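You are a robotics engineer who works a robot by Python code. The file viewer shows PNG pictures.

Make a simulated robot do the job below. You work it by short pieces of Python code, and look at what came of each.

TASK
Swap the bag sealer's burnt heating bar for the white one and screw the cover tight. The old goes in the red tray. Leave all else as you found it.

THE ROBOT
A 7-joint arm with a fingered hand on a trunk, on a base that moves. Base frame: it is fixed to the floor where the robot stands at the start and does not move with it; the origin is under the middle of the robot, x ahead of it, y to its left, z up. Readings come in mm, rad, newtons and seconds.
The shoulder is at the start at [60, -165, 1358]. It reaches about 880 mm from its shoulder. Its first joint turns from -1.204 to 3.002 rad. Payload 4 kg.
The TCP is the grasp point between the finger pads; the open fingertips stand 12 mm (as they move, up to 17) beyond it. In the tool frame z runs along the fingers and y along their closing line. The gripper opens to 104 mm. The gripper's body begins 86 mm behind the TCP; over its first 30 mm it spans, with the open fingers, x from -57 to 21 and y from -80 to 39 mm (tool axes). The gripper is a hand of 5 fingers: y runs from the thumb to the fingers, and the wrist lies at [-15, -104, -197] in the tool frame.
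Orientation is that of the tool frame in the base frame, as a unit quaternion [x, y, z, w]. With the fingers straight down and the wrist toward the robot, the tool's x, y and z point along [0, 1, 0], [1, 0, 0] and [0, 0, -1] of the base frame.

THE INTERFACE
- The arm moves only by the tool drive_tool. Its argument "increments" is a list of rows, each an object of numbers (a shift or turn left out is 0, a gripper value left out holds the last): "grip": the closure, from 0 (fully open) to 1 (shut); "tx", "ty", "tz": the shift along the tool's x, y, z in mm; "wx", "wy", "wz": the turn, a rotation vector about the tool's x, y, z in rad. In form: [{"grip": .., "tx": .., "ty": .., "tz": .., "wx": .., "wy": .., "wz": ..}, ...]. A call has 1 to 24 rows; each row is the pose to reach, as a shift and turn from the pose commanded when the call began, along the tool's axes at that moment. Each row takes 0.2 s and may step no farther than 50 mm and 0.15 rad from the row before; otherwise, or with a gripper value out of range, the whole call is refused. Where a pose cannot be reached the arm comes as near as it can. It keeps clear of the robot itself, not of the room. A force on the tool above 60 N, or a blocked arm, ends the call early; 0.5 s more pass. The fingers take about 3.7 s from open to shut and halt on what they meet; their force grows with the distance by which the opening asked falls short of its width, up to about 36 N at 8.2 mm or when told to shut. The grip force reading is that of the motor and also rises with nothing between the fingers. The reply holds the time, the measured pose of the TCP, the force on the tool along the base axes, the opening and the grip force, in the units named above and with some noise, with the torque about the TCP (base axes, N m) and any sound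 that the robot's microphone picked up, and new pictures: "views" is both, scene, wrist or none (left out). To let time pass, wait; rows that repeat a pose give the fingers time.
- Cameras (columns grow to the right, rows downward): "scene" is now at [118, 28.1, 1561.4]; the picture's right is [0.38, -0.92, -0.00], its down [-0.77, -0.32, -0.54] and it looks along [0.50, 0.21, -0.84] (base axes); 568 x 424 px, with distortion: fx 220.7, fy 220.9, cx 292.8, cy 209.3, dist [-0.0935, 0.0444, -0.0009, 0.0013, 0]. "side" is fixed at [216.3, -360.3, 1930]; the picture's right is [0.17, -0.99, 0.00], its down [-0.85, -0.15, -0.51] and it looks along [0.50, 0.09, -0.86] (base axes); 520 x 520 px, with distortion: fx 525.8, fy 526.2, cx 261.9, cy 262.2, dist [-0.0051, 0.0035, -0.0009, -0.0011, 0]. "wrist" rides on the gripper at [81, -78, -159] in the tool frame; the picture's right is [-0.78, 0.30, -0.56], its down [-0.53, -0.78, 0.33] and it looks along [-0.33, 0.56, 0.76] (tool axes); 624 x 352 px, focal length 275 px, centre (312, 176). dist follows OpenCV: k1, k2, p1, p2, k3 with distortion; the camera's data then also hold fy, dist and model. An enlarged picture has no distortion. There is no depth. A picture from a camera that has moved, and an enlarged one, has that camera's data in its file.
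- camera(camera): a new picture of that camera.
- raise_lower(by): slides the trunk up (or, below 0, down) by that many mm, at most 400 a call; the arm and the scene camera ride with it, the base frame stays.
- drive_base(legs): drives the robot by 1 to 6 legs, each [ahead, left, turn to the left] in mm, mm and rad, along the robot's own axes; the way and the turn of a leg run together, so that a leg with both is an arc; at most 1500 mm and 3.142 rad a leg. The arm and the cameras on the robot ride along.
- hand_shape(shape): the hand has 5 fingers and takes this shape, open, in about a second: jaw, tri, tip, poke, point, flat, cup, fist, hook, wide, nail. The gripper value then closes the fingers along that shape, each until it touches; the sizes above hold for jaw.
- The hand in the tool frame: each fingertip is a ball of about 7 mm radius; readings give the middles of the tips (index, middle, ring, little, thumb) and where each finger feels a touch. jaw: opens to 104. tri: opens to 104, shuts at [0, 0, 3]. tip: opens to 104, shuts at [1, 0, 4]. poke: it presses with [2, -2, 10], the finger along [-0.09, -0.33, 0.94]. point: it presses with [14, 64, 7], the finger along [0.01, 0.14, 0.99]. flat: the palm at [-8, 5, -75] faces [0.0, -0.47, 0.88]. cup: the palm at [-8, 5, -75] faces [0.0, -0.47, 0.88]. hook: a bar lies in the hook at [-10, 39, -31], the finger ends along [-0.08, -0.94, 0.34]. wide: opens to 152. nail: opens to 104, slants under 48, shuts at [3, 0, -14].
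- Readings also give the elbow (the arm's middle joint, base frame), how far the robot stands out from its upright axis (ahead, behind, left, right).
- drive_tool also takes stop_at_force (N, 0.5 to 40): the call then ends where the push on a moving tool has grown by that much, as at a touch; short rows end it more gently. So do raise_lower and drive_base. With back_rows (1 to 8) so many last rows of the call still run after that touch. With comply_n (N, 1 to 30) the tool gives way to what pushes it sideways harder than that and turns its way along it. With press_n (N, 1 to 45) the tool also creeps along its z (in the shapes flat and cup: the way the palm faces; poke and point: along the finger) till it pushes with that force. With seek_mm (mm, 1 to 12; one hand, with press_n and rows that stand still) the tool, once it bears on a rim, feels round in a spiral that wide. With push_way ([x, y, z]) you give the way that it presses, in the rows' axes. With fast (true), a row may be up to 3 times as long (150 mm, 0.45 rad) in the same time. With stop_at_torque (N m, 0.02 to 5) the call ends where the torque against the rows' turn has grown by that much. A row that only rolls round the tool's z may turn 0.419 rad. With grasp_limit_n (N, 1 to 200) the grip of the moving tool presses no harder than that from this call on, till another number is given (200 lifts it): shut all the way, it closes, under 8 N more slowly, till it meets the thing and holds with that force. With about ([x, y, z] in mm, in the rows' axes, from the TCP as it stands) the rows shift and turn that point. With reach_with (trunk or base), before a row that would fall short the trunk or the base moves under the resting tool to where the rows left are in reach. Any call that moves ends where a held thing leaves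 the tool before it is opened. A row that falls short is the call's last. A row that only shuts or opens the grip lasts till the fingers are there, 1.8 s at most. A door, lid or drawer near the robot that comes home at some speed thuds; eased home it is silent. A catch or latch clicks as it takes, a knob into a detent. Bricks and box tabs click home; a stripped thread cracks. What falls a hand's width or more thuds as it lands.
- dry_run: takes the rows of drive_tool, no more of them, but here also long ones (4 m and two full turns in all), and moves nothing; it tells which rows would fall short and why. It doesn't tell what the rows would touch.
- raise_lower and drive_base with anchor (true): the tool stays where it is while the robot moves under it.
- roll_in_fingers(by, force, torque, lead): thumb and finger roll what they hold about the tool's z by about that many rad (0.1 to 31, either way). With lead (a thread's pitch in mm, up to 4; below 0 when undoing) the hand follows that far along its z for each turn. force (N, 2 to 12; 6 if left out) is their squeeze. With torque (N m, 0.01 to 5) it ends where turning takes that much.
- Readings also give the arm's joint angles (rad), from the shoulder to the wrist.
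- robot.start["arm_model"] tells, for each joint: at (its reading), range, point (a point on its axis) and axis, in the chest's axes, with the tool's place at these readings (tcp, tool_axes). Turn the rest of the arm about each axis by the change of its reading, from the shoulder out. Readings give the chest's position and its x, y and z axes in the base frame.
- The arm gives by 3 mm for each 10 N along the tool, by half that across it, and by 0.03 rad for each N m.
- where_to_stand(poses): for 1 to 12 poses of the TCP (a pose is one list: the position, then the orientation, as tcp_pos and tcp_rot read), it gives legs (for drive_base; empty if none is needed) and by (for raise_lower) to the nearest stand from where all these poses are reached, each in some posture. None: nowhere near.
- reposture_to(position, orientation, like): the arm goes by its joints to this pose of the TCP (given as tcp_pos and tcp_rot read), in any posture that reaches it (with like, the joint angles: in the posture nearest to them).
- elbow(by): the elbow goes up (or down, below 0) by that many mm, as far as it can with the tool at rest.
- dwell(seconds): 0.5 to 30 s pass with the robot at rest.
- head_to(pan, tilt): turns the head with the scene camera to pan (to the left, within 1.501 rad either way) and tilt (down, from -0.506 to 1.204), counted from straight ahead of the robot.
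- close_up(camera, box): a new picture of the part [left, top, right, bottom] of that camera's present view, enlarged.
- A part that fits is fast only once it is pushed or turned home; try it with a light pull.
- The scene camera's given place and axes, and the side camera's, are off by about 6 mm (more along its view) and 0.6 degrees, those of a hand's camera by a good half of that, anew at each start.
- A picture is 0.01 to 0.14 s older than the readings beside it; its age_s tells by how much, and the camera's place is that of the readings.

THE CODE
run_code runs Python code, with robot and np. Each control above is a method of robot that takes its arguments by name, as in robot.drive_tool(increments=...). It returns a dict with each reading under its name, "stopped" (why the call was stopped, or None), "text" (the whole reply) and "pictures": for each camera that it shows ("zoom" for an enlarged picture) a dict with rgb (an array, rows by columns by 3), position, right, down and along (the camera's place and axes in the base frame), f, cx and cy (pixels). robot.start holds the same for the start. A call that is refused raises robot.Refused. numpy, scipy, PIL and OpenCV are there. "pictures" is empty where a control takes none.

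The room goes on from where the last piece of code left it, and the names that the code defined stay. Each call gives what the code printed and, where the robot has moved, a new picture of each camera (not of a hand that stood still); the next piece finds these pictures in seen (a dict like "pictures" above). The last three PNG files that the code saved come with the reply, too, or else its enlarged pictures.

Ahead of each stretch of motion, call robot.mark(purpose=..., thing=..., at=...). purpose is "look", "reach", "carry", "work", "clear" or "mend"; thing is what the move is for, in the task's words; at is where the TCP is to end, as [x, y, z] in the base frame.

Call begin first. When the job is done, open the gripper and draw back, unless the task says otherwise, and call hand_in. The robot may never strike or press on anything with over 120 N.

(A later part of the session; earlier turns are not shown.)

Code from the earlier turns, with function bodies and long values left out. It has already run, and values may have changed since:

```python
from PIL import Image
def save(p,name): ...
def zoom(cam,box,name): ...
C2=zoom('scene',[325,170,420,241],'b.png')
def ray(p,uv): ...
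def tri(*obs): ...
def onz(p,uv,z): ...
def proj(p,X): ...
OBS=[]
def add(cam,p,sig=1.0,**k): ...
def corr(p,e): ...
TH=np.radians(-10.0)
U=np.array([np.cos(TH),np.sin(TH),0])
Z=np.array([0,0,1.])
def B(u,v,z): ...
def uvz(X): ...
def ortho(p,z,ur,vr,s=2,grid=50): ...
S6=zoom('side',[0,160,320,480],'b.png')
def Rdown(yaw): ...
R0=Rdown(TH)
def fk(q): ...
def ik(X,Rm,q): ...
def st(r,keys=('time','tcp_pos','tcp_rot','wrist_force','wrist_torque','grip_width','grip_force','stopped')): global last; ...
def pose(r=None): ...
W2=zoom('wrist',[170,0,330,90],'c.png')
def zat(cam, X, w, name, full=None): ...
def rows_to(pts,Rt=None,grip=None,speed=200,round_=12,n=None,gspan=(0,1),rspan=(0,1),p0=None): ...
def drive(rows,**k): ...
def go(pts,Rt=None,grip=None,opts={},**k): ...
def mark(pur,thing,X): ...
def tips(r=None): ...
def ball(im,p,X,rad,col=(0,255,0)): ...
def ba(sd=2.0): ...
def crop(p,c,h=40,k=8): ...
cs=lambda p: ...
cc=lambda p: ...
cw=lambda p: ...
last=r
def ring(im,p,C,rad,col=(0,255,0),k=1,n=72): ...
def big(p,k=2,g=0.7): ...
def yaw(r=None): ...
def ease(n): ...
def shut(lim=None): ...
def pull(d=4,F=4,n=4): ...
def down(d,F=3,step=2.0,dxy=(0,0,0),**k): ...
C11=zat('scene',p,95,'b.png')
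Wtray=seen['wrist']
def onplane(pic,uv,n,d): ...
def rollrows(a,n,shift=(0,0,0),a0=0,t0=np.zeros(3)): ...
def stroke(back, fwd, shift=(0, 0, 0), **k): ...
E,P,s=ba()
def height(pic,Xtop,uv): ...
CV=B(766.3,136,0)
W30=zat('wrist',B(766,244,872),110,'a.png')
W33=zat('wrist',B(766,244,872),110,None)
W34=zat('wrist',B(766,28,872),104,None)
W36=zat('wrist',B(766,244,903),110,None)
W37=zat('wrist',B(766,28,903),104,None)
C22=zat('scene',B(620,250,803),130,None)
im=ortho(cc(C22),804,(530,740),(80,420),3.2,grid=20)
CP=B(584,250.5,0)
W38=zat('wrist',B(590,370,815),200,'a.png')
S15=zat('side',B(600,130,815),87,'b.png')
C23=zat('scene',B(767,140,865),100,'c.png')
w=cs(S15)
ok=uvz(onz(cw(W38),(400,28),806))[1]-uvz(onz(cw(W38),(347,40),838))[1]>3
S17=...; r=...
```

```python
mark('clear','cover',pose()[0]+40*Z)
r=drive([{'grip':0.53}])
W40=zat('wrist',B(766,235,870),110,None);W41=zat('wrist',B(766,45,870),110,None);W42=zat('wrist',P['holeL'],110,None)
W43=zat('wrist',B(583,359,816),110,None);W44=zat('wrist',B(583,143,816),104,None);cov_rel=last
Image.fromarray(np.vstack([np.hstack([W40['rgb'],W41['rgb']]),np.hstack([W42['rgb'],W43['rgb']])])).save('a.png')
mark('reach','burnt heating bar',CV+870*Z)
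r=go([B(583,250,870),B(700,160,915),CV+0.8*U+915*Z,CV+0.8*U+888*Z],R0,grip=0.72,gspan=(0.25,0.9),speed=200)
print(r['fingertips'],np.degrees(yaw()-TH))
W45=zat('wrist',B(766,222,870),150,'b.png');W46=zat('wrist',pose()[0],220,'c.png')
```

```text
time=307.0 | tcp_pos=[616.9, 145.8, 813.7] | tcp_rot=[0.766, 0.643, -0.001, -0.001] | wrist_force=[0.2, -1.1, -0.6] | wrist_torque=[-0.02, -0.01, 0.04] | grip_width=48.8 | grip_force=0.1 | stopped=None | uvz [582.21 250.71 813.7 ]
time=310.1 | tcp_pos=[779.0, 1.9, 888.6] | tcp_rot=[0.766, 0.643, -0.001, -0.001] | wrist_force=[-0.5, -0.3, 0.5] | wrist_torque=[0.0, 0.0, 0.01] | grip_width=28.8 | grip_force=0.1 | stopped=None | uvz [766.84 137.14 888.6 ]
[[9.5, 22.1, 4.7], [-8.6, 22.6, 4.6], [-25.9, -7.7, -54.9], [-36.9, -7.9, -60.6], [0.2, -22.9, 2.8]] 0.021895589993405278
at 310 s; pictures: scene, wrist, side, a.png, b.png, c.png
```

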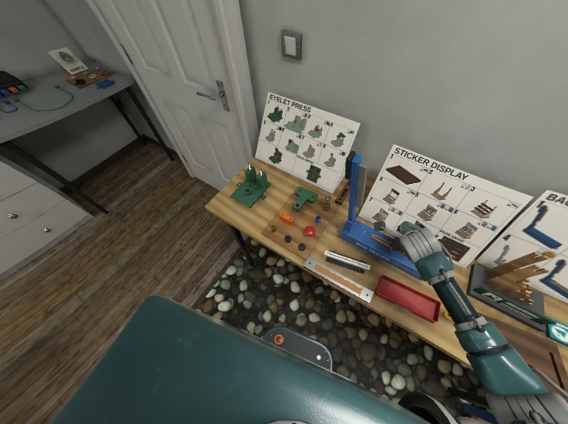

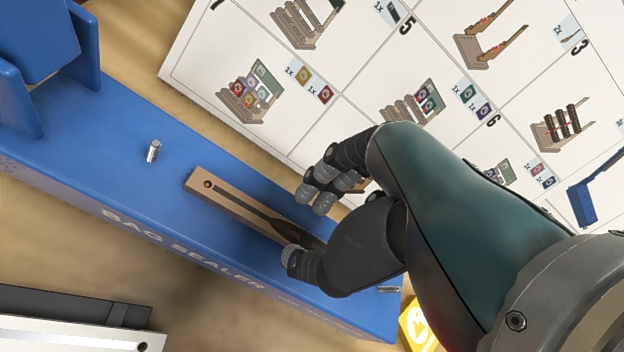

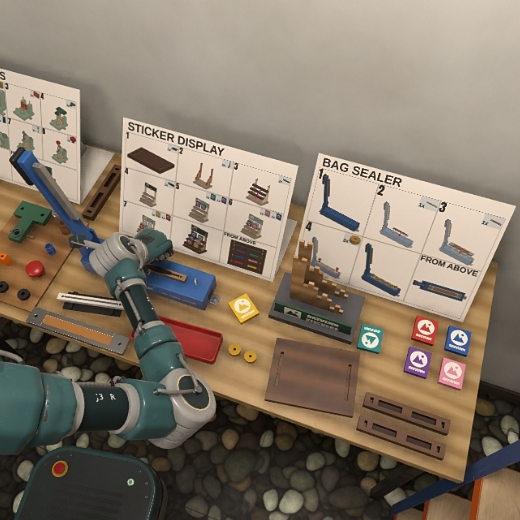

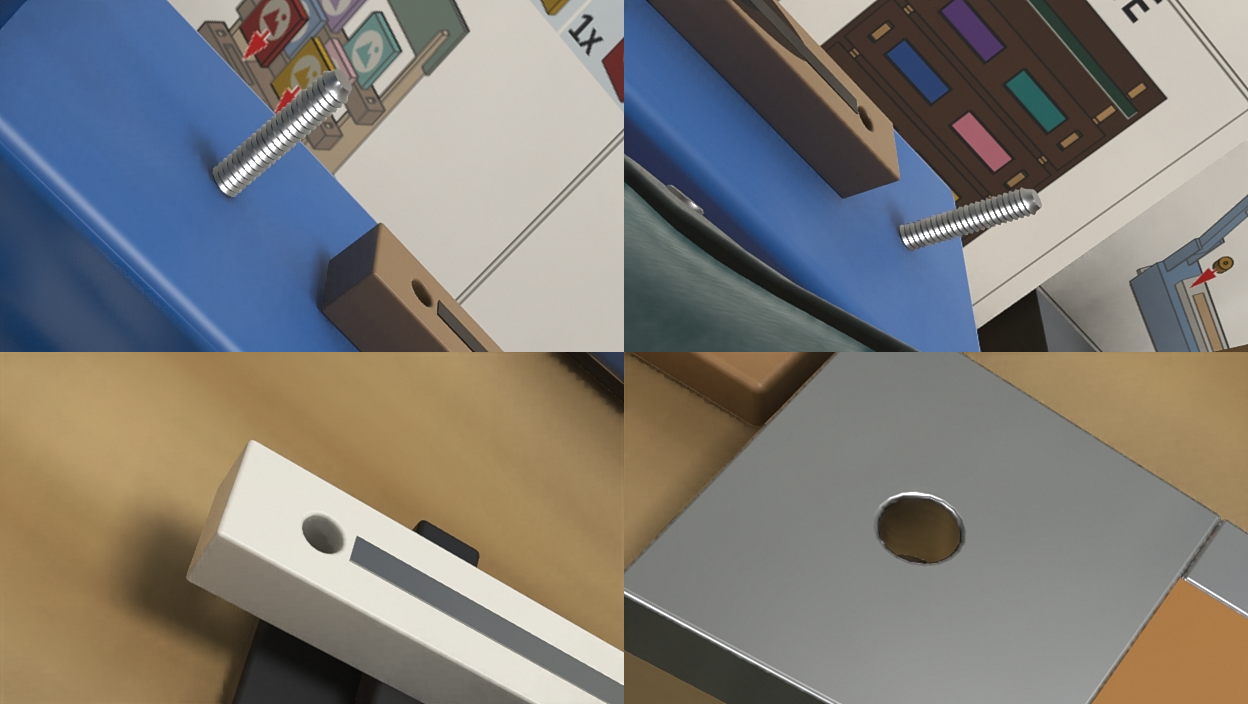

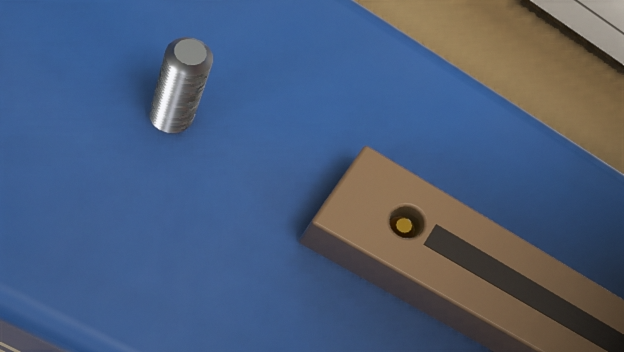

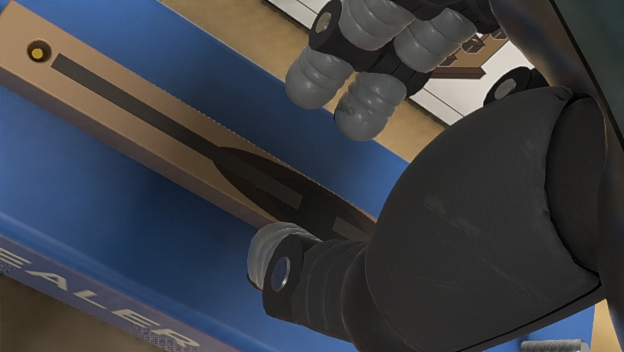

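```python
add('wrist',W40,sig=2,oholeL=(422,292.5),studL=(341,80),obarBL=(380,223))
add('wrist',W41,sig=2,oholeR=(866-624,118),studR=(1037-624,200))
add('wrist',W42,sig=2.5,holeL=(323,533.5-352),barBL=(252,439-352))
add('wrist',W45,sig=2,oholeL=(407.5,221),studL=(190.5,51.5),obarBL=(366,146),pinL=(404,225))
add('wrist',W30,sig=2,studL=(331,144));add('wrist',W33,sig=2.5,studL=(348.5,117))
add('scene',C23,oholeL=(180,154),oholeR=(398.5,263.5))
add('side',S17,oholeL=(131.5,213.5),oholeR=(387,297),studL=(57,178),studR=(456,308))
e=CV+0.3*U-pose()[0];e[2]=0
r=down(21,F=2.5,step=3,dxy=e*0.7);print(r['fingertips'],r.get('touch'))
ob_touch=last
r=drive([{'tz':-0.3,'grip':0.78},{'tz':-0.3,'grip':1.0}],grasp_limit_n=15);print(r['fingertips'],r.get('touch'))
ob_grip=last
W47=zat('wrist',B(766,206,870),110,'a.png');S18=zat('side',B(766,66,870),87,'b.png');W48=zat('wrist',pose()[0],220,'c.png')
```

```text
time=311.9 | tcp_pos=[779.8, -0.1, 866.9] | tcp_rot=[0.766, 0.643, -0.001, -0.001] | wrist_force=[-1.4, 0.5, -1.1] | wrist_torque=[0.01, -0.03, 0.0] | grip_width=28.8 | grip_force=0.0 | stopped=None | uvz [767.97 135.31 866.9 ]
[[9.5, 22.1, 4.7], [-8.6, 22.6, 4.6], [-25.9, -7.7, -54.9], [-36.9, -7.9, -60.6], [0.2, -22.9, 2.8]] None
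time=314.1 | tcp_pos=[779.7, -0.3, 866.1] | tcp_rot=[0.766, 0.643, -0.001, 0.0] | wrist_force=[2.8, 0.8, -1.0] | wrist_torque=[-0.03, -0.04, 0.02] | grip_width=10.6 | grip_force=15.4 | stopped=None | uvz [767.91 135.1  866.1 ]
[[8.7, 11.5, 4.3], [-9.5, 11.1, 4.6], [-25.0, -7.0, -60.5], [-35.8, -8.9, -66.7], [0.4, -14.4, 3.5]] [[9.2, 5.4, 4.1], [-8.7, 6.5, 3.8], None, None, [0.0, -9.4, 3.2]]
at 314 s; pictures: scene, wrist, side, a.png, b.png, c.png
```

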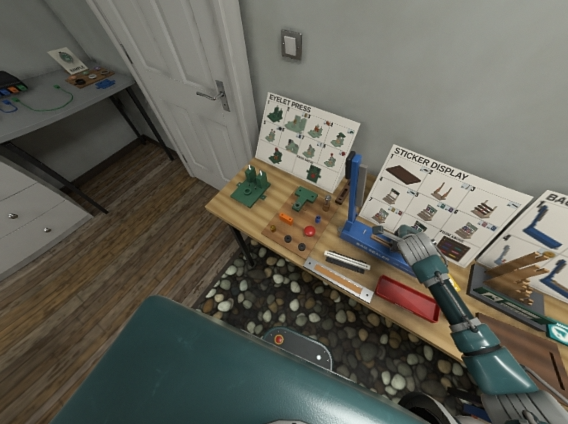

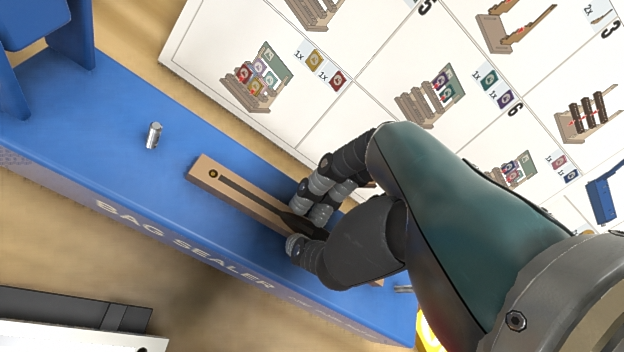

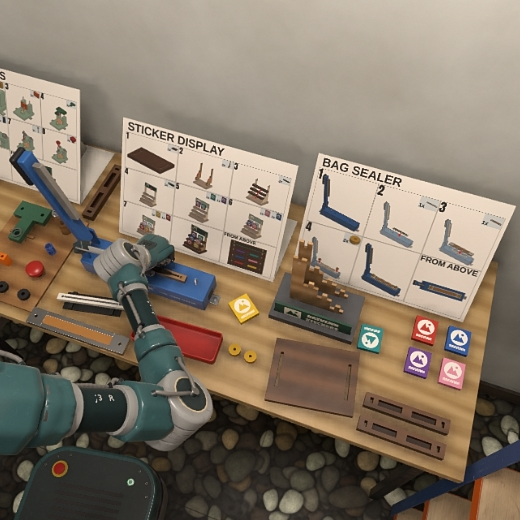

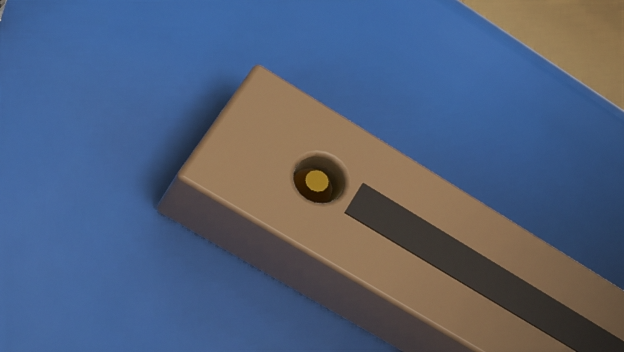

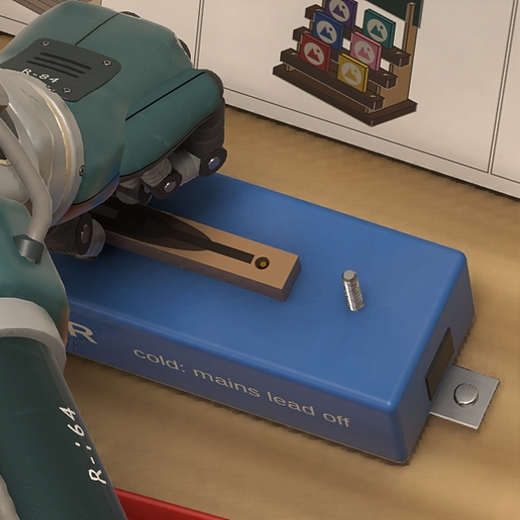

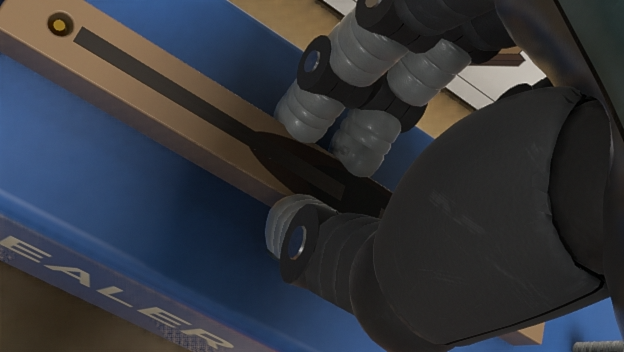

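```python
add('wrist',W47,sig=2.5,oholeL=(320,178.5),obarBL=(258,65),pinL=(316.5,181))
add('side',S18,oholeR=(261.5,263),studR=(349,274.5))
mark('carry','burnt heating bar',B(645,28,817))
r=drive([dict(tz=-z_,ty=-1.0) for z_ in (2,5,9,14,19,24)],stop_at_force=9);print(r['fingertips'],r.get('touch'))
W49=zat('wrist',B(766,206,880),150,'a.png');S19=zat('side',B(766,66,870),87,'b.png')
E,P,s=ba()
print(s.x[:21]);print(np.abs(s.fun[21:]).max(),s.fun[-8:])
for n in P: print(n,uvz(P[n]))
Image.fromarray(np.vstack([ortho(cs(S6),826,(580,720),(-100,160),3,grid=20),ortho(cc(C2),826,(580,720),(-100,160),3,grid=20)])).save('c.png')
```

```text
time=316.0 | tcp_pos=[778.4, -0.7, 891.0] | tcp_rot=[0.766, 0.643, -0.001, -0.001] | wrist_force=[0.5, -0.8, -1.0] | wrist_torque=[0.01, 0.01, 0.0] | grip_width=10.0 | grip_force=15.1 | stopped=None | uvz [766.7  134.48 891.  ]
[[8.8, 10.9, 4.3], [-9.3, 9.9, 4.1], [-24.7, -4.1, -66.3], [-37.6, -4.6, -70.2], [0.4, -14.4, 3.5]] [[8.8, 5.6, 3.5], [-9.2, 5.8, 4.2], None, None, [-0.3, -9.8, 2.3]]
[ 0.14  0.32 -0.52  0.97 -0.79  0.27  1.04  0.68 -1.07  0.81  0.26  1.81  1.29  0.4  -0.53  1.15  0.31  1.53  0.74  0.32 -0.37]
6.327117560641227 [ 1.67  3.45  1.13  0.82  0.64  1.02 -0.28  2.62]
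barBL [648.51 335.55 828.16]
barBR [680.64 174.52 824.3 ]
barFL [633.24 333.35 827.11]
barFR [664.75 171.54 825.17]
card2TL [1057.8  -163.46 1066.8 ]
cardBL [860.4  292.84 808.14]
cardBR [ 857.82 -129.64  808.15]
cardTL [1010.43  290.26 1069.78]
cardTR [1011.9  -130.89 1065.45]
covBL [786.24 259.21 871.06]
covBR [786.43  12.06 870.03]
covFL [746.67 260.02 872.63]
covFR [746.63  12.09 870.51]
holeL [643.08 322.48 828.07]
holeR [669.92 184.72 827.01]
nutL [766.11 244.27 887.5 ]
nutR [766.23  28.04 886.12]
obarBL [775.13 217.49 869.14]
oholeL [766.88 205.89 869.57]
oholeR [765.97  66.26 868.84]
pinL [777.02 204.68 846.67]
screw [765.79 -14.09 810.04]
standFL [620.87 317.57 808.12]
standFR [648.98 180.61 804.94]
studL [767.35 243.94 882.6 ]
studR [766.16  27.84 881.51]
tabFR [754.4  -24.37 807.74]
winBL [777.21 221.88 872.58]
winBR [777.23  50.22 870.87]
winFL [755.56 222.14 872.83]
winFR [755.75  50.18 870.76]
at 316 s; pictures: scene, wrist, side, a.png, b.png, c.png
```

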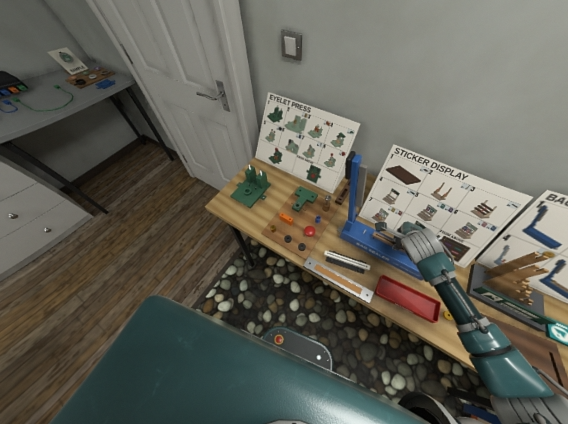

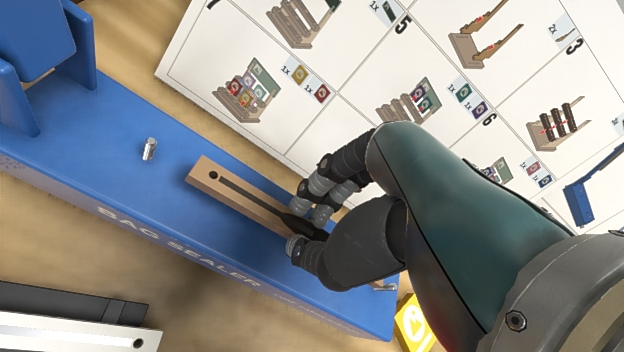

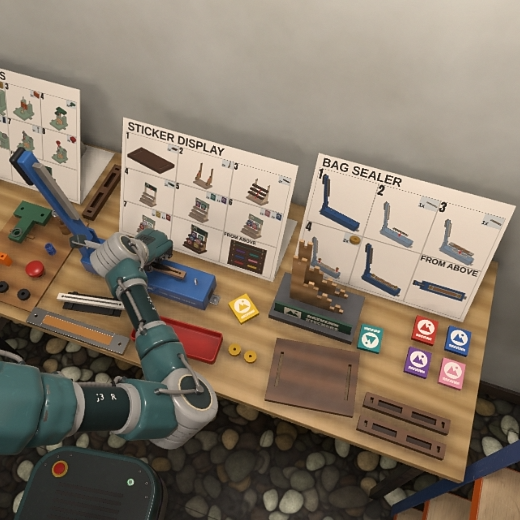

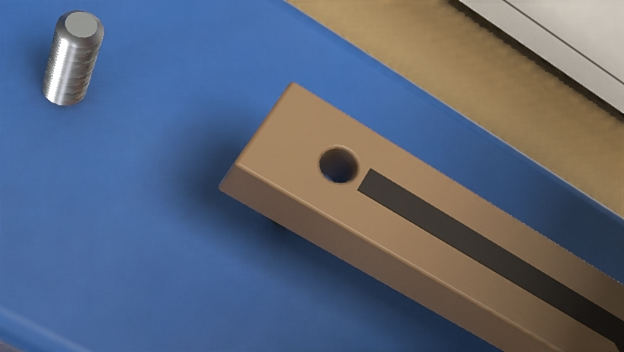

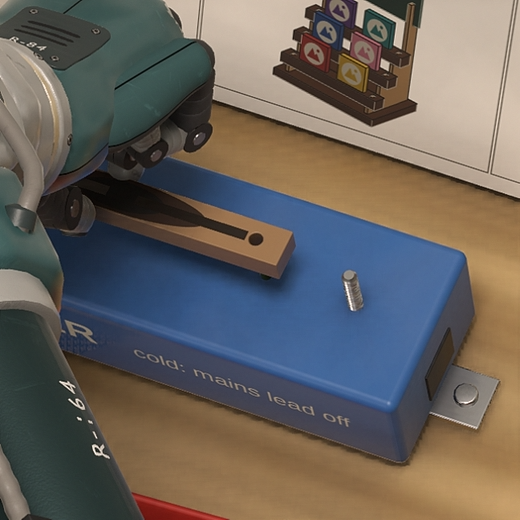

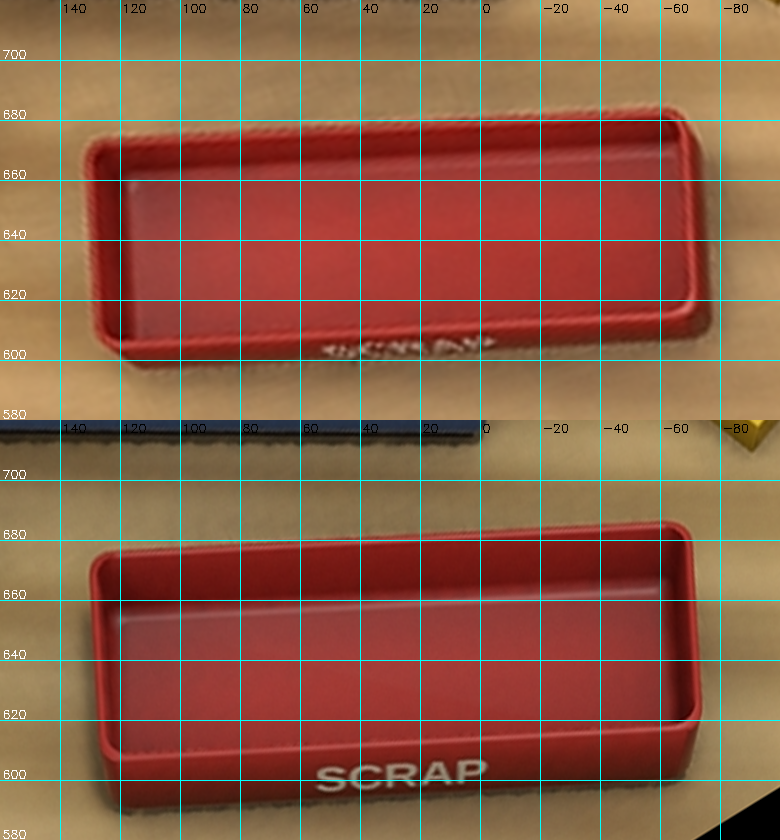

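```python
OBS[:]=[o for o in OBS if o[2]!='pinL']
p,R_=pose(ob_grip);w=cw(W48)
for nm,uv,x in (('thumbIP',(297,241),10),('DIP',(311,61),18)):
    X=onplane(w,np.array(uv),R_[:,0],p@R_[:,0]+x);print(nm,R_.T@(X-p))
print(R_.T@(onplane(cs(S18),(83,237),R_[:,0],p@R_[:,0]-10)-p))
TR=B(647.5,28,0);Rt=Rdown(TH+np.radians(3))
r=go([B(735,115,897),TR+880*Z,TR+842*Z],Rt,speed=150)
W50=zat('wrist',pose()[0]-15*Z,330,'a.png')
C24=zat('scene',B(767,140,865),100,'b.png');S20=zat('side',B(766,136,865),110,'c.png')
```

```text
thumbIP [ 10.   -26.1  -24.63]
DIP [ 18.    17.7  -16.12]
[-10.   -27.38 -29.81]
time=318.5 | tcp_pos=[643.8, -83.7, 840.9] | tcp_rot=[0.748, 0.664, 0.001, 0.002] | wrist_force=[-0.4, -0.1, -1.1] | wrist_torque=[0.0, -0.02, -0.01] | grip_width=9.9 | grip_force=15.0 | stopped=None | uvz [648.55  29.37 840.9 ]
at 318 s; pictures: scene, wrist, side, a.png, b.png, c.png
```

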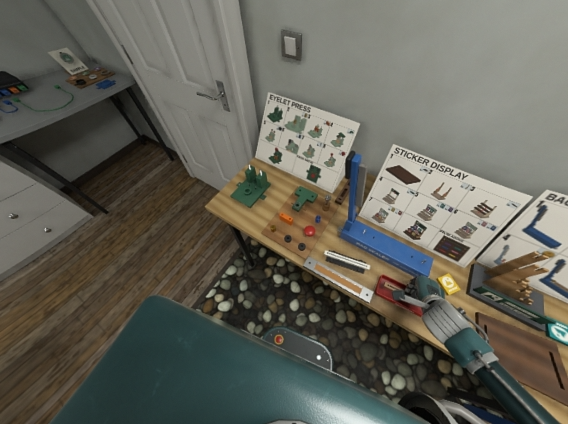

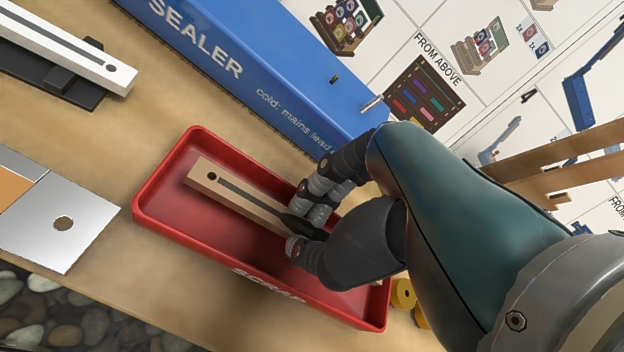

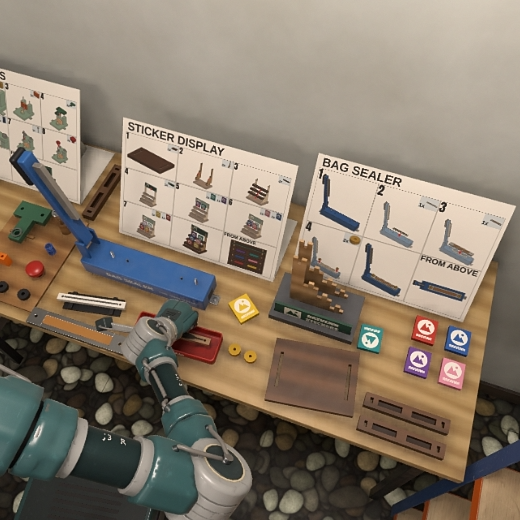

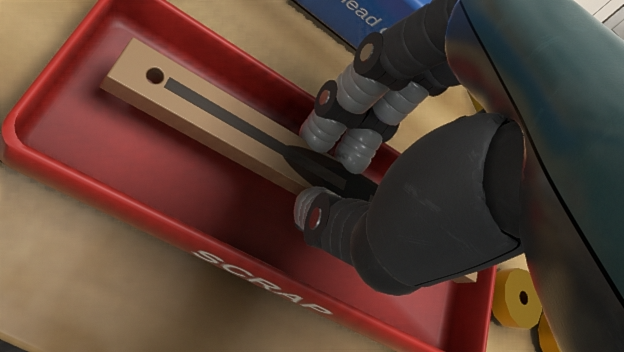

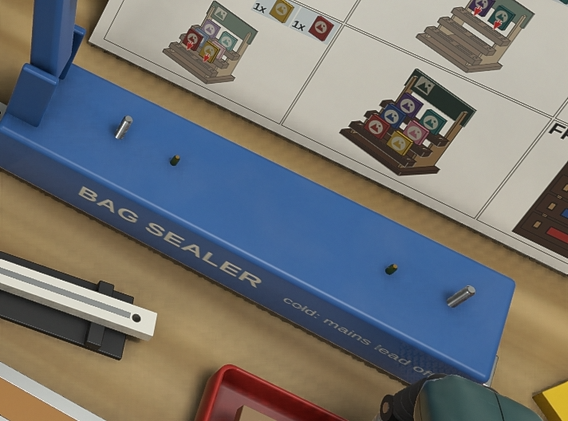

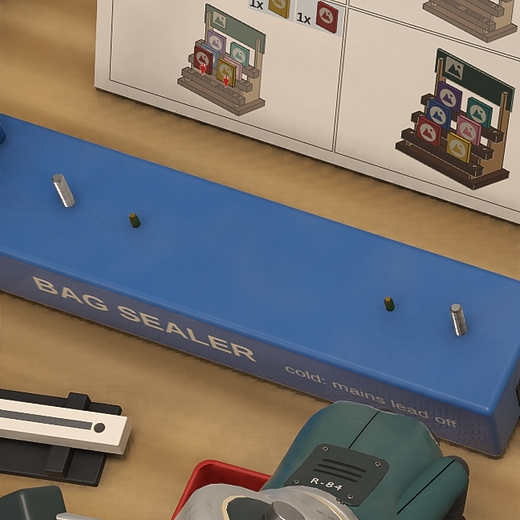

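```python
W51=zat('wrist',P['holeR'],110,None);W52=zat('wrist',B(766,50,870),110,None)
Image.fromarray(np.vstack([W51['rgb'],W52['rgb']])).save('a.png')
r=down(32,F=2.5,step=4);print(r.get('touch'))
if r['tcp_pos'][2]<822:
    mark('clear','burnt heating bar',pose()[0]+50*Z)
    r=drive([{'grip':0.78}])
    WB=B(656.6,253.2,0);Rw=Rdown(TH+np.radians(11.0))
    mark('reach','white heating bar',WB+824.5*Z)
    p=pose()[0]
    r=go([p+55*Z,WB+880*Z,WB+845*Z],Rw,grip=0.73,gspan=(0.35,0.8),rspan=(0.15,0.85),speed=190)
    print(r['fingertips'],np.degrees(yaw()-TH))
    W53=zat('wrist',P['holeL'],110,'b.png');print(proj(cw(W53),P['holeL']))
    S21=zat('side',B(650,100,820),125,'c.png')
```

```text
time=320.0 | tcp_pos=[643.7, -84.0, 829.9] | tcp_rot=[0.748, 0.663, 0.002, 0.002] | wrist_force=[0.0, 0.1, -0.6] | wrist_torque=[-0.01, -0.02, -0.03] | grip_width=10.1 | grip_force=15.9 | stopped=stopped in row 5: the force on the tool changed by as much as was asked; the commanded pose now lies on the row's line, as far along as the tool got | uvz [648.51  29.05 829.9 ]
[[9.6, 4.6, 4.0], [-8.6, 5.0, 2.9], None, None, [1.1, -10.9, 2.7]]
at 320 s; pictures: scene, wrist, side, a.png
```

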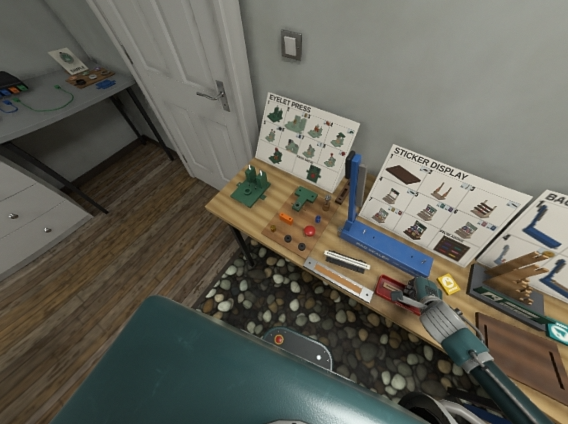

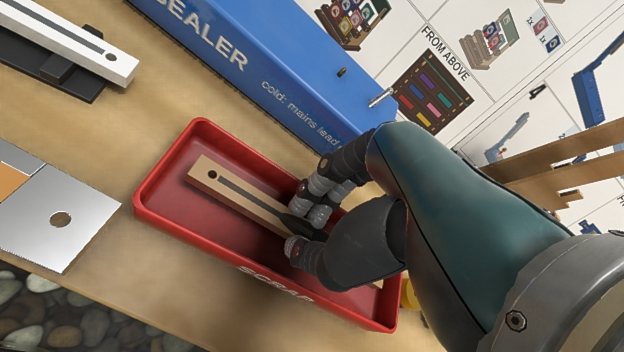

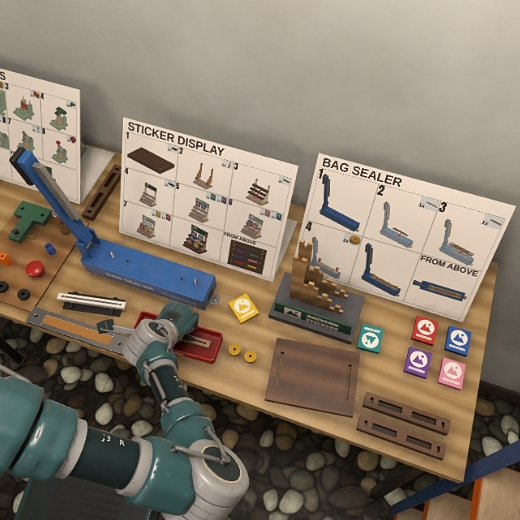

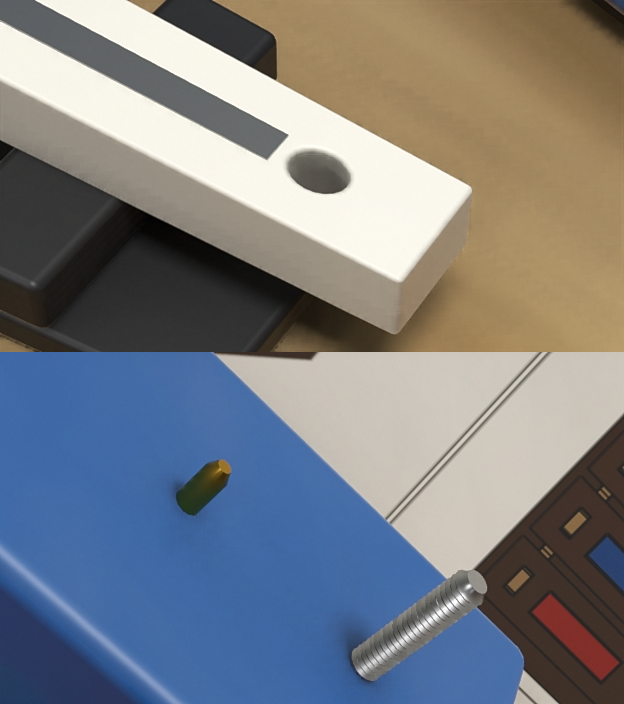

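```python
p,R_=pose()
Wa=zat('wrist',p+R_@[-75,0,5],150,'a.png');Sa=zat('side',p+R_@[-50,0,5],87,None);Image.fromarray(big(Sa,2,1)).save('b.png');Wb=zat('wrist',p+R_@[30,0,5],330,'c.png')
print(robot.dry_run(increments=[{'tz':16}])['text']);print(last['text'])
```

```text
every row is in reach
fingertips at the last pose, as now bent (base frame): [[655.0, -77.0, 809.0], [652.0, -93.0, 810.0], [636.0, -109.0, 879.0], [634.0, -120.0, 884.0], [628.0, -81.0, 810.0]]
time: 320.0
tcp_pos: [643.7, -84.0, 829.9]
tcp_rot: [0.748, 0.663, 0.002, 0.002]
wrist_force: [0.0, 0.1, -0.6]
wrist_torque: [-0.01, -0.02, -0.03]
grip_width: 10.1
grip_force: 15.9
shape: tri
fingertips: [[8.8, 10.9, 4.3], [-8.3, 8.8, 3.2], [-24.7, -4.1, -66.3], [-37.6, -4.6, -70.2], [0.8, -16.7, 3.0]]
touch: [[9.6, 4.6, 4.0], [-8.6, 5.0, 2.9], -, -, [1.1, -10.9, 2.7]]
joint angles: [-0.15, 0.986, -0.609, 1.916, 0.045, -0.81, 1.162]
elbow: [303.8, -255.2, 1161.0]
joints allow a turn about the tool's z of: [2.618, -0.698]
trunk travel left (down, up): [-854.0, 56.0]
robot x, y, heading: [251.1, 187.7, 0.003]
stands out: [438.0, 240.0, 240.0, 527.0]
chest position: [255.2, 182.2, 1358.8]
chest axes: [[1.0, 0.0029, -0.0009], [-0.0029, 1.0, 0.0033], [0.0009, -0.0033, 1.0]]
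head pan, tilt: [0.394, 0.997]
stopped in row 5: the force on the tool changed by as much as was asked; the commanded pose now lies on the row's line, as far along as the tool got
at 320 s; pictures: scene, wrist, side, a.png, b.png, c.png
```

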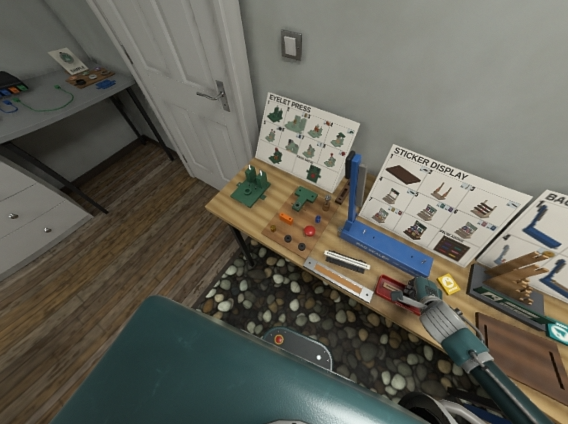

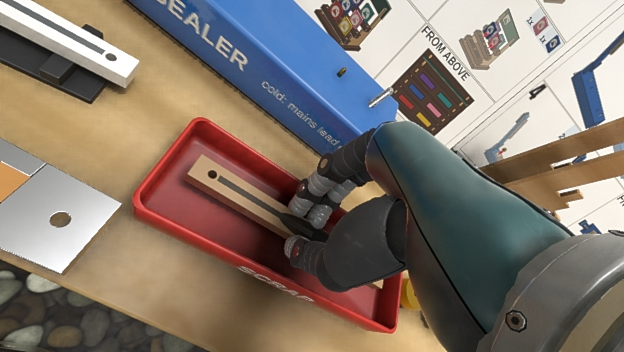

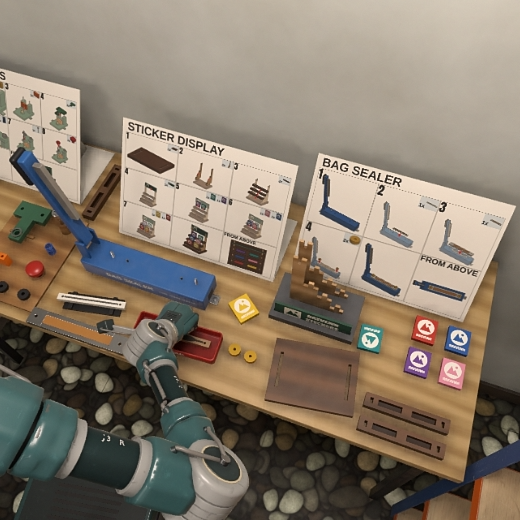

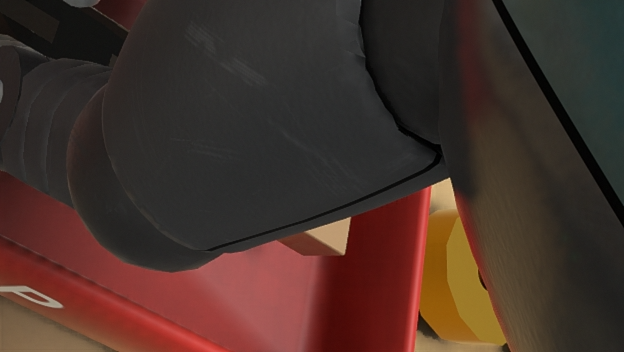

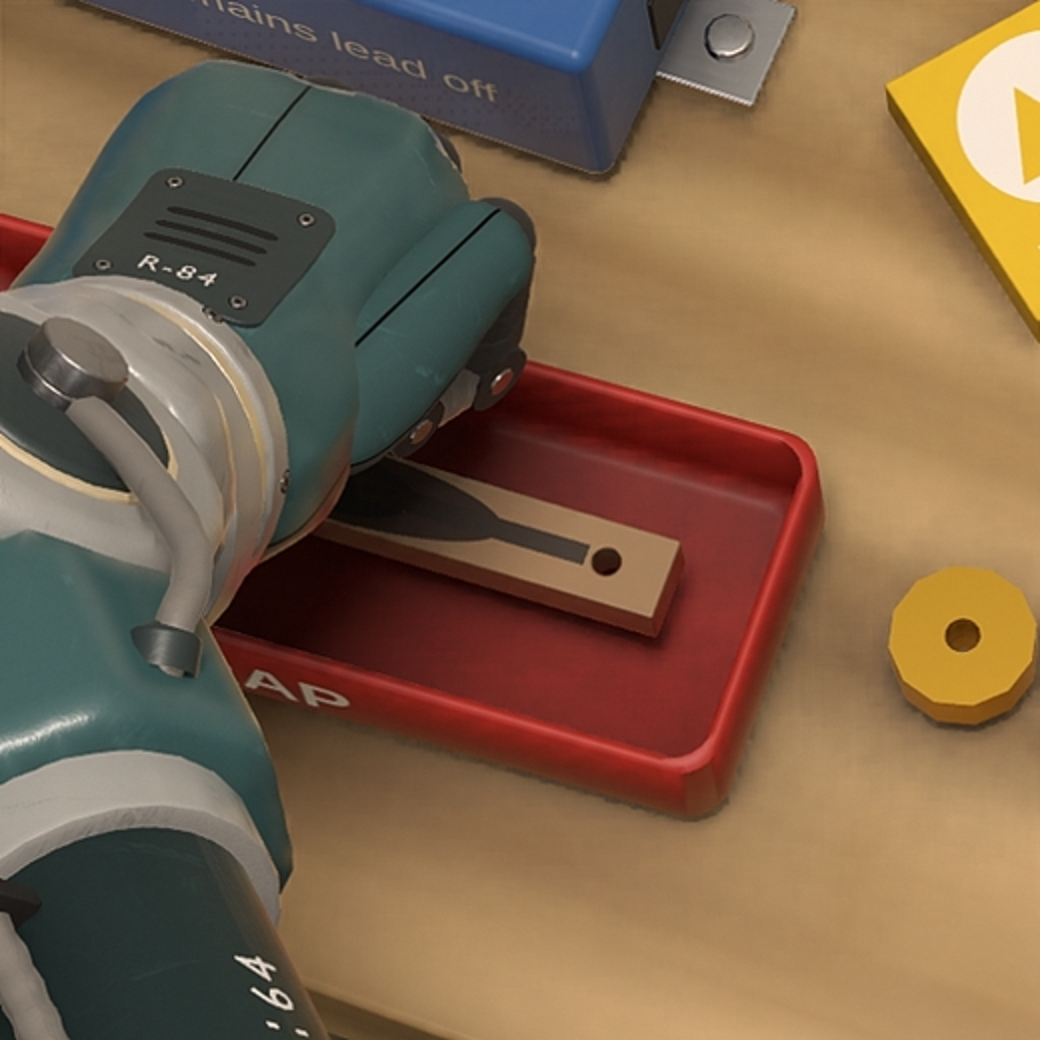

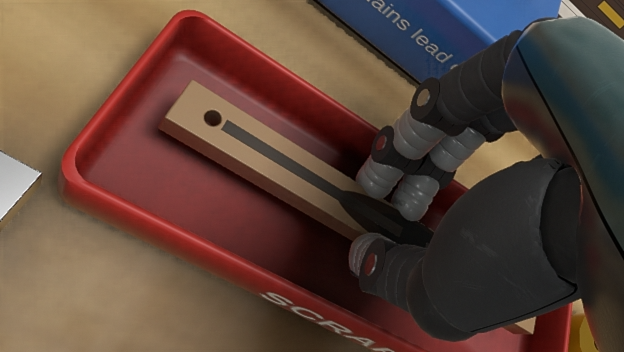

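```python
r=down(21,F=3.5,step=3);print(r.get('touch'),r['fingertips'])
p,R_=pose()
Sb=zat('side',p+R_@[-50,0,5],87,'b.png');Wb=zat('wrist',p+R_@[30,0,5],330,'c.png')
```

```text
time=320.9 | tcp_pos=[644.0, -84.3, 829.7] | tcp_rot=[0.748, 0.663, 0.002, 0.003] | wrist_force=[-0.5, -0.5, 0.4] | wrist_torque=[-0.01, -0.01, 0.01] | grip_width=10.0 | grip_force=15.0 | stopped=stopped in row 2: the force on the tool changed by as much as was asked; the commanded pose now lies on the row's line, as far along as the tool got | uvz [648.85  28.81 829.7 ]
[[9.1, 5.2, 4.2], [-8.2, 5.6, 2.5], None, None, [0.8, -10.6, 2.9]] [[8.8, 10.9, 4.3], [-8.3, 8.8, 3.2], [-24.7, -4.1, -66.3], [-37.6, -4.6, -70.2], [0.8, -16.7, 3.0]]
at 321 s; pictures: scene, wrist, side, b.png, c.png
```

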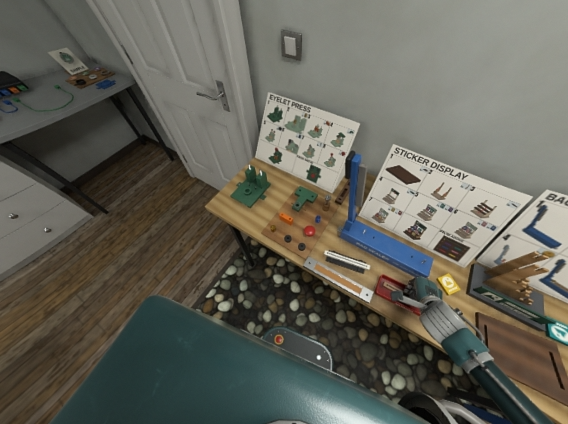

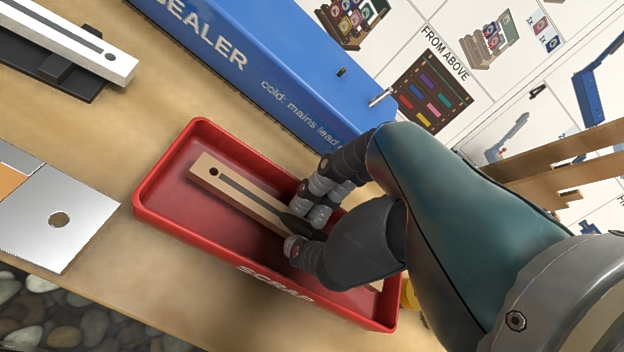

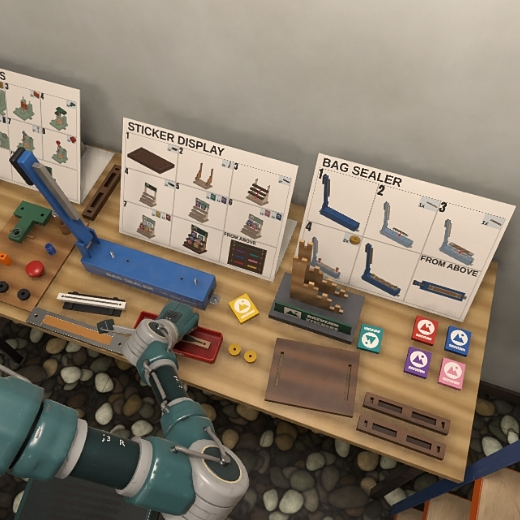

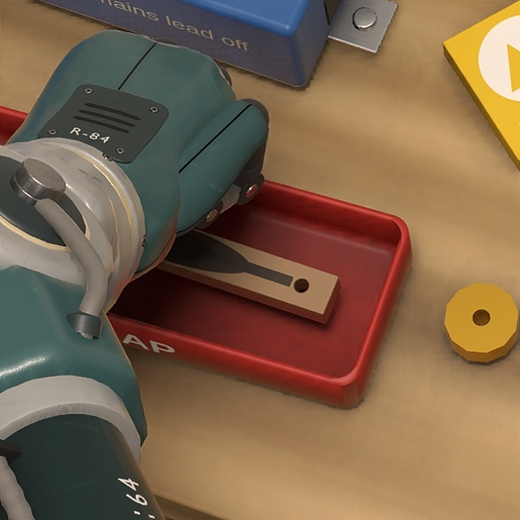

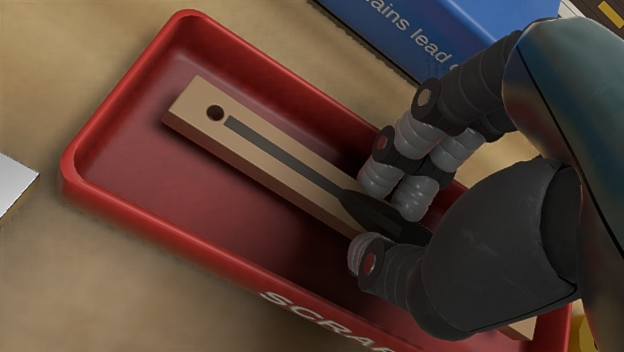

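```python
p,R_=pose()
Cb=zat('scene',p+R_@[40,0,5],95,None);Image.fromarray(big(Cb,2,.8)).save('a.png')
Wc=zat('wrist',p+R_@[5,10,0],150,None);Image.fromarray(big(Wc,2,.6)).save('b.png')
Image.fromarray(big(Wtray,2,1)).save('c.png')
```

```text
at 321 s; pictures: a.png, b.png, c.png
```

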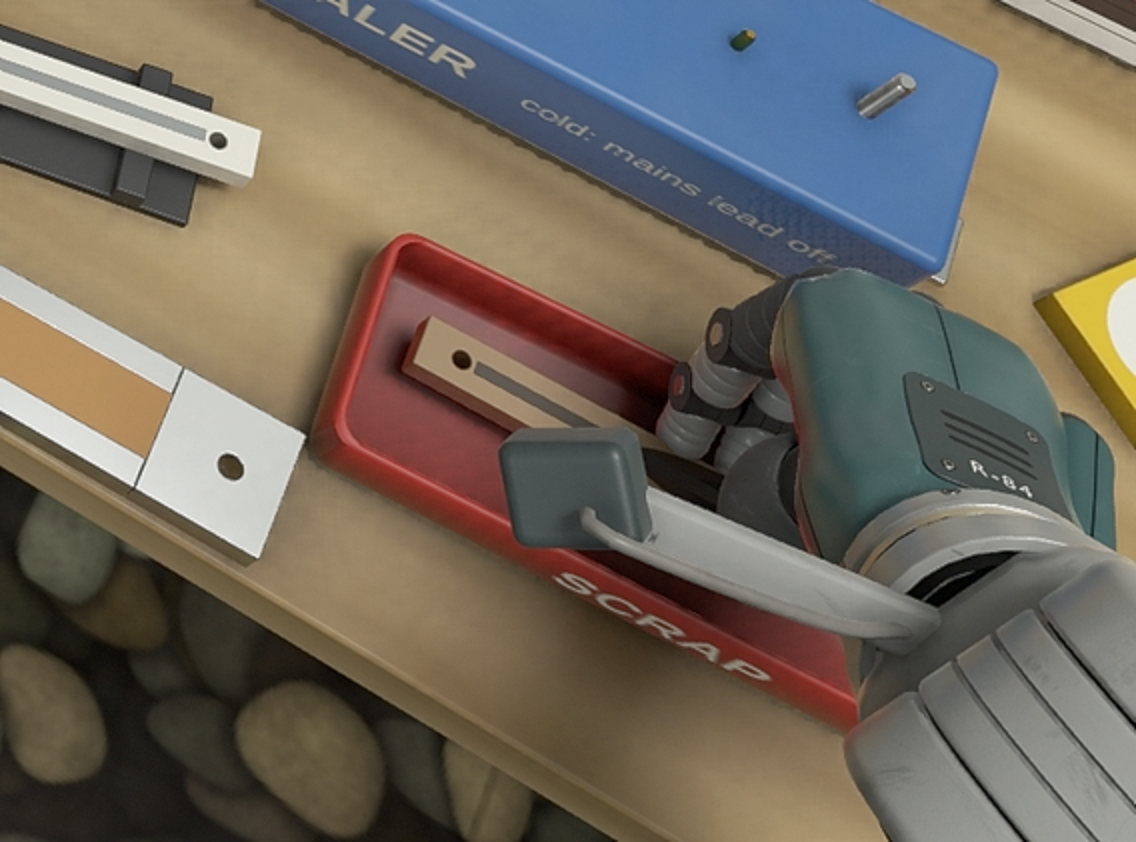

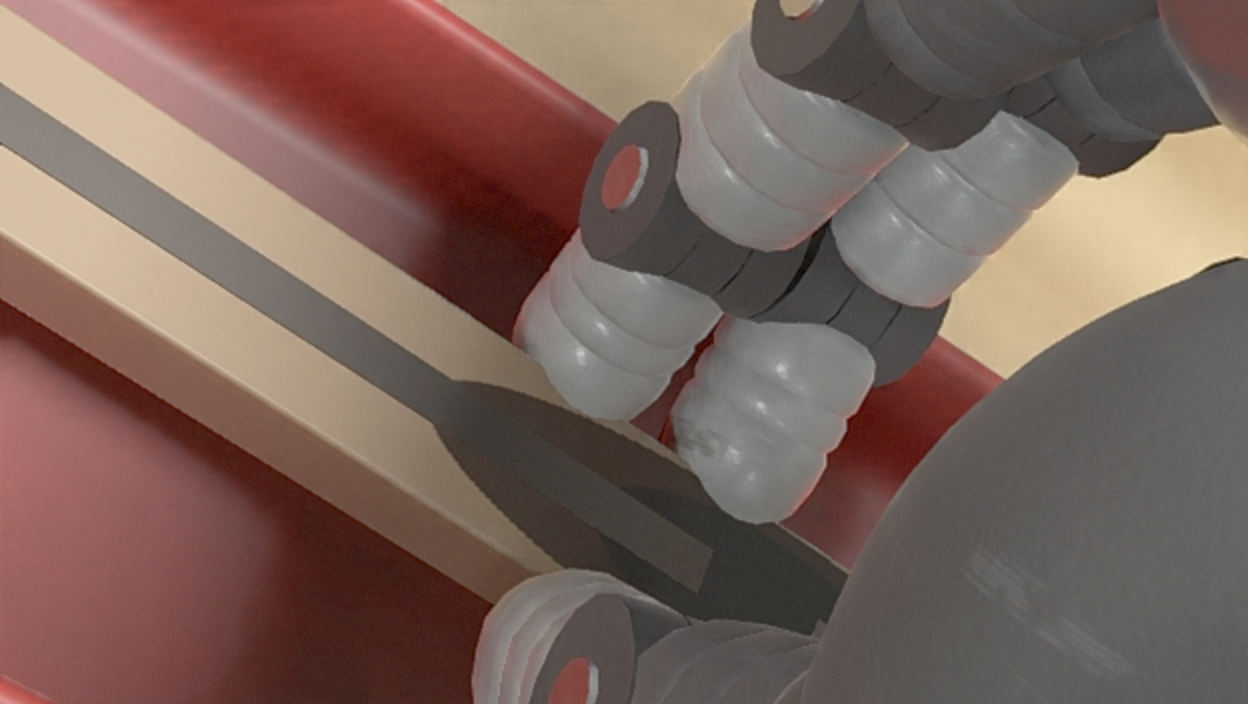

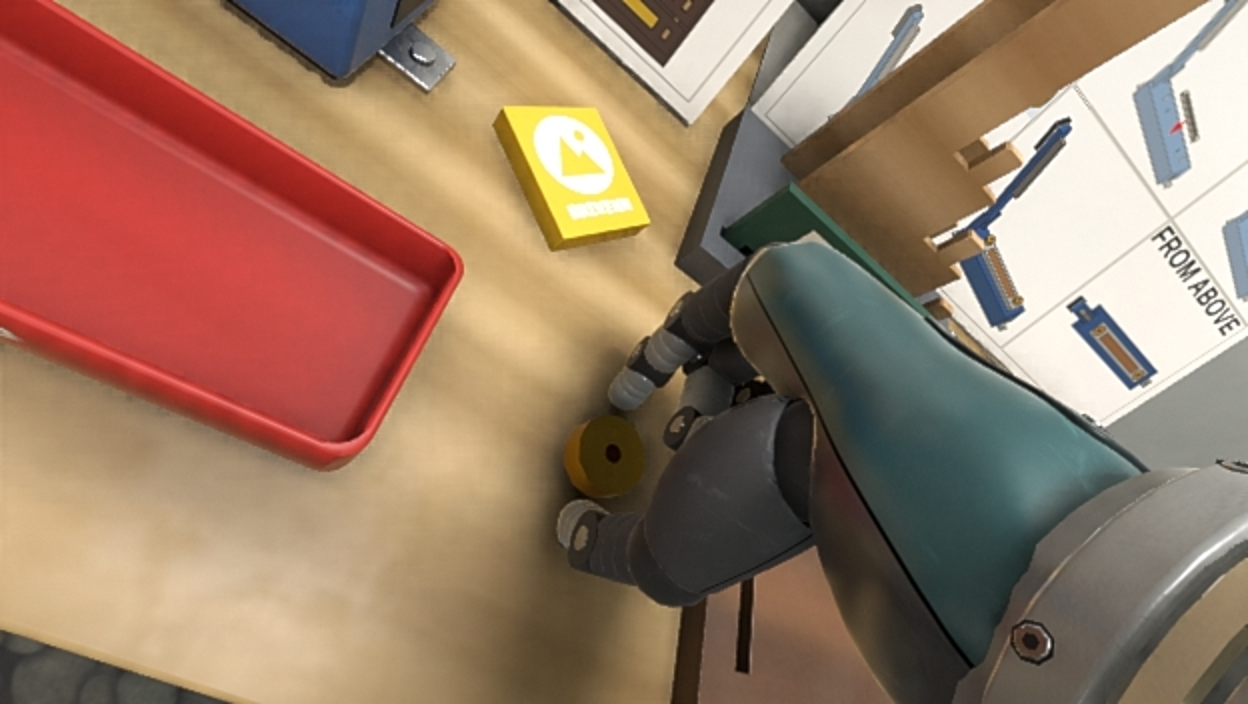

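```python
print('floor corner',*[(uvz(X),e) for X,e in [tri((cw(Wtray),(211,145)),(cc(C11),(118,106)),(cs(Sa),(391,251)),(cc(C2),(386,338)))]])
print('rim corner',*[(uvz(X),e) for X,e in [tri((cw(Wtray),(228,129)),(cc(C11),(147,96)),(cs(Sa),(403,225)),(cc(C2),(409,298)))]])
print('floor corner L',*[(uvz(X),e) for X,e in [tri((cw(Wb),(180,58)),(cc(Cb),(199,141)),(cs(S15),(357,124)),(cc(C2),(135,213)))]])
print('rim corner L',*[(uvz(X),e) for X,e in [tri((cw(Wb),(190,13)),(cc(Cb),(202,120)),(cs(S15),(343,89)),(cc(C2),(135,185)))]])
print('bar hole',*[(uvz(X),e) for X,e in [tri((cw(Wb),(215,113)),(cc(Cb),(230.5,179)))]])
Image.fromarray(np.vstack([ortho(w,829,(590,700),(-90,150),4,grid=0) for w in (cs(S6),cw(W2),cw(Wtray))])).save('a.png')
```

```text
floor corner (array([676.63, -64.63, 801.07]), array([ 5.21,  2.7 ,  5.17, 11.31]))
rim corner (array([680.51, -66.89, 830.09]), array([0.88, 0.74, 0.18, 0.35]))
floor corner L (array([663.48, 119.77, 811.38]), array([0.52, 0.57, 1.57, 2.05]))
rim corner L (array([669.19, 125.63, 830.48]), array([1.27, 0.67, 0.15, 0.76]))
bar hole (array([647.37,  98.63, 823.07]), array([0.15, 0.15]))
at 321 s; pictures: a.png
```

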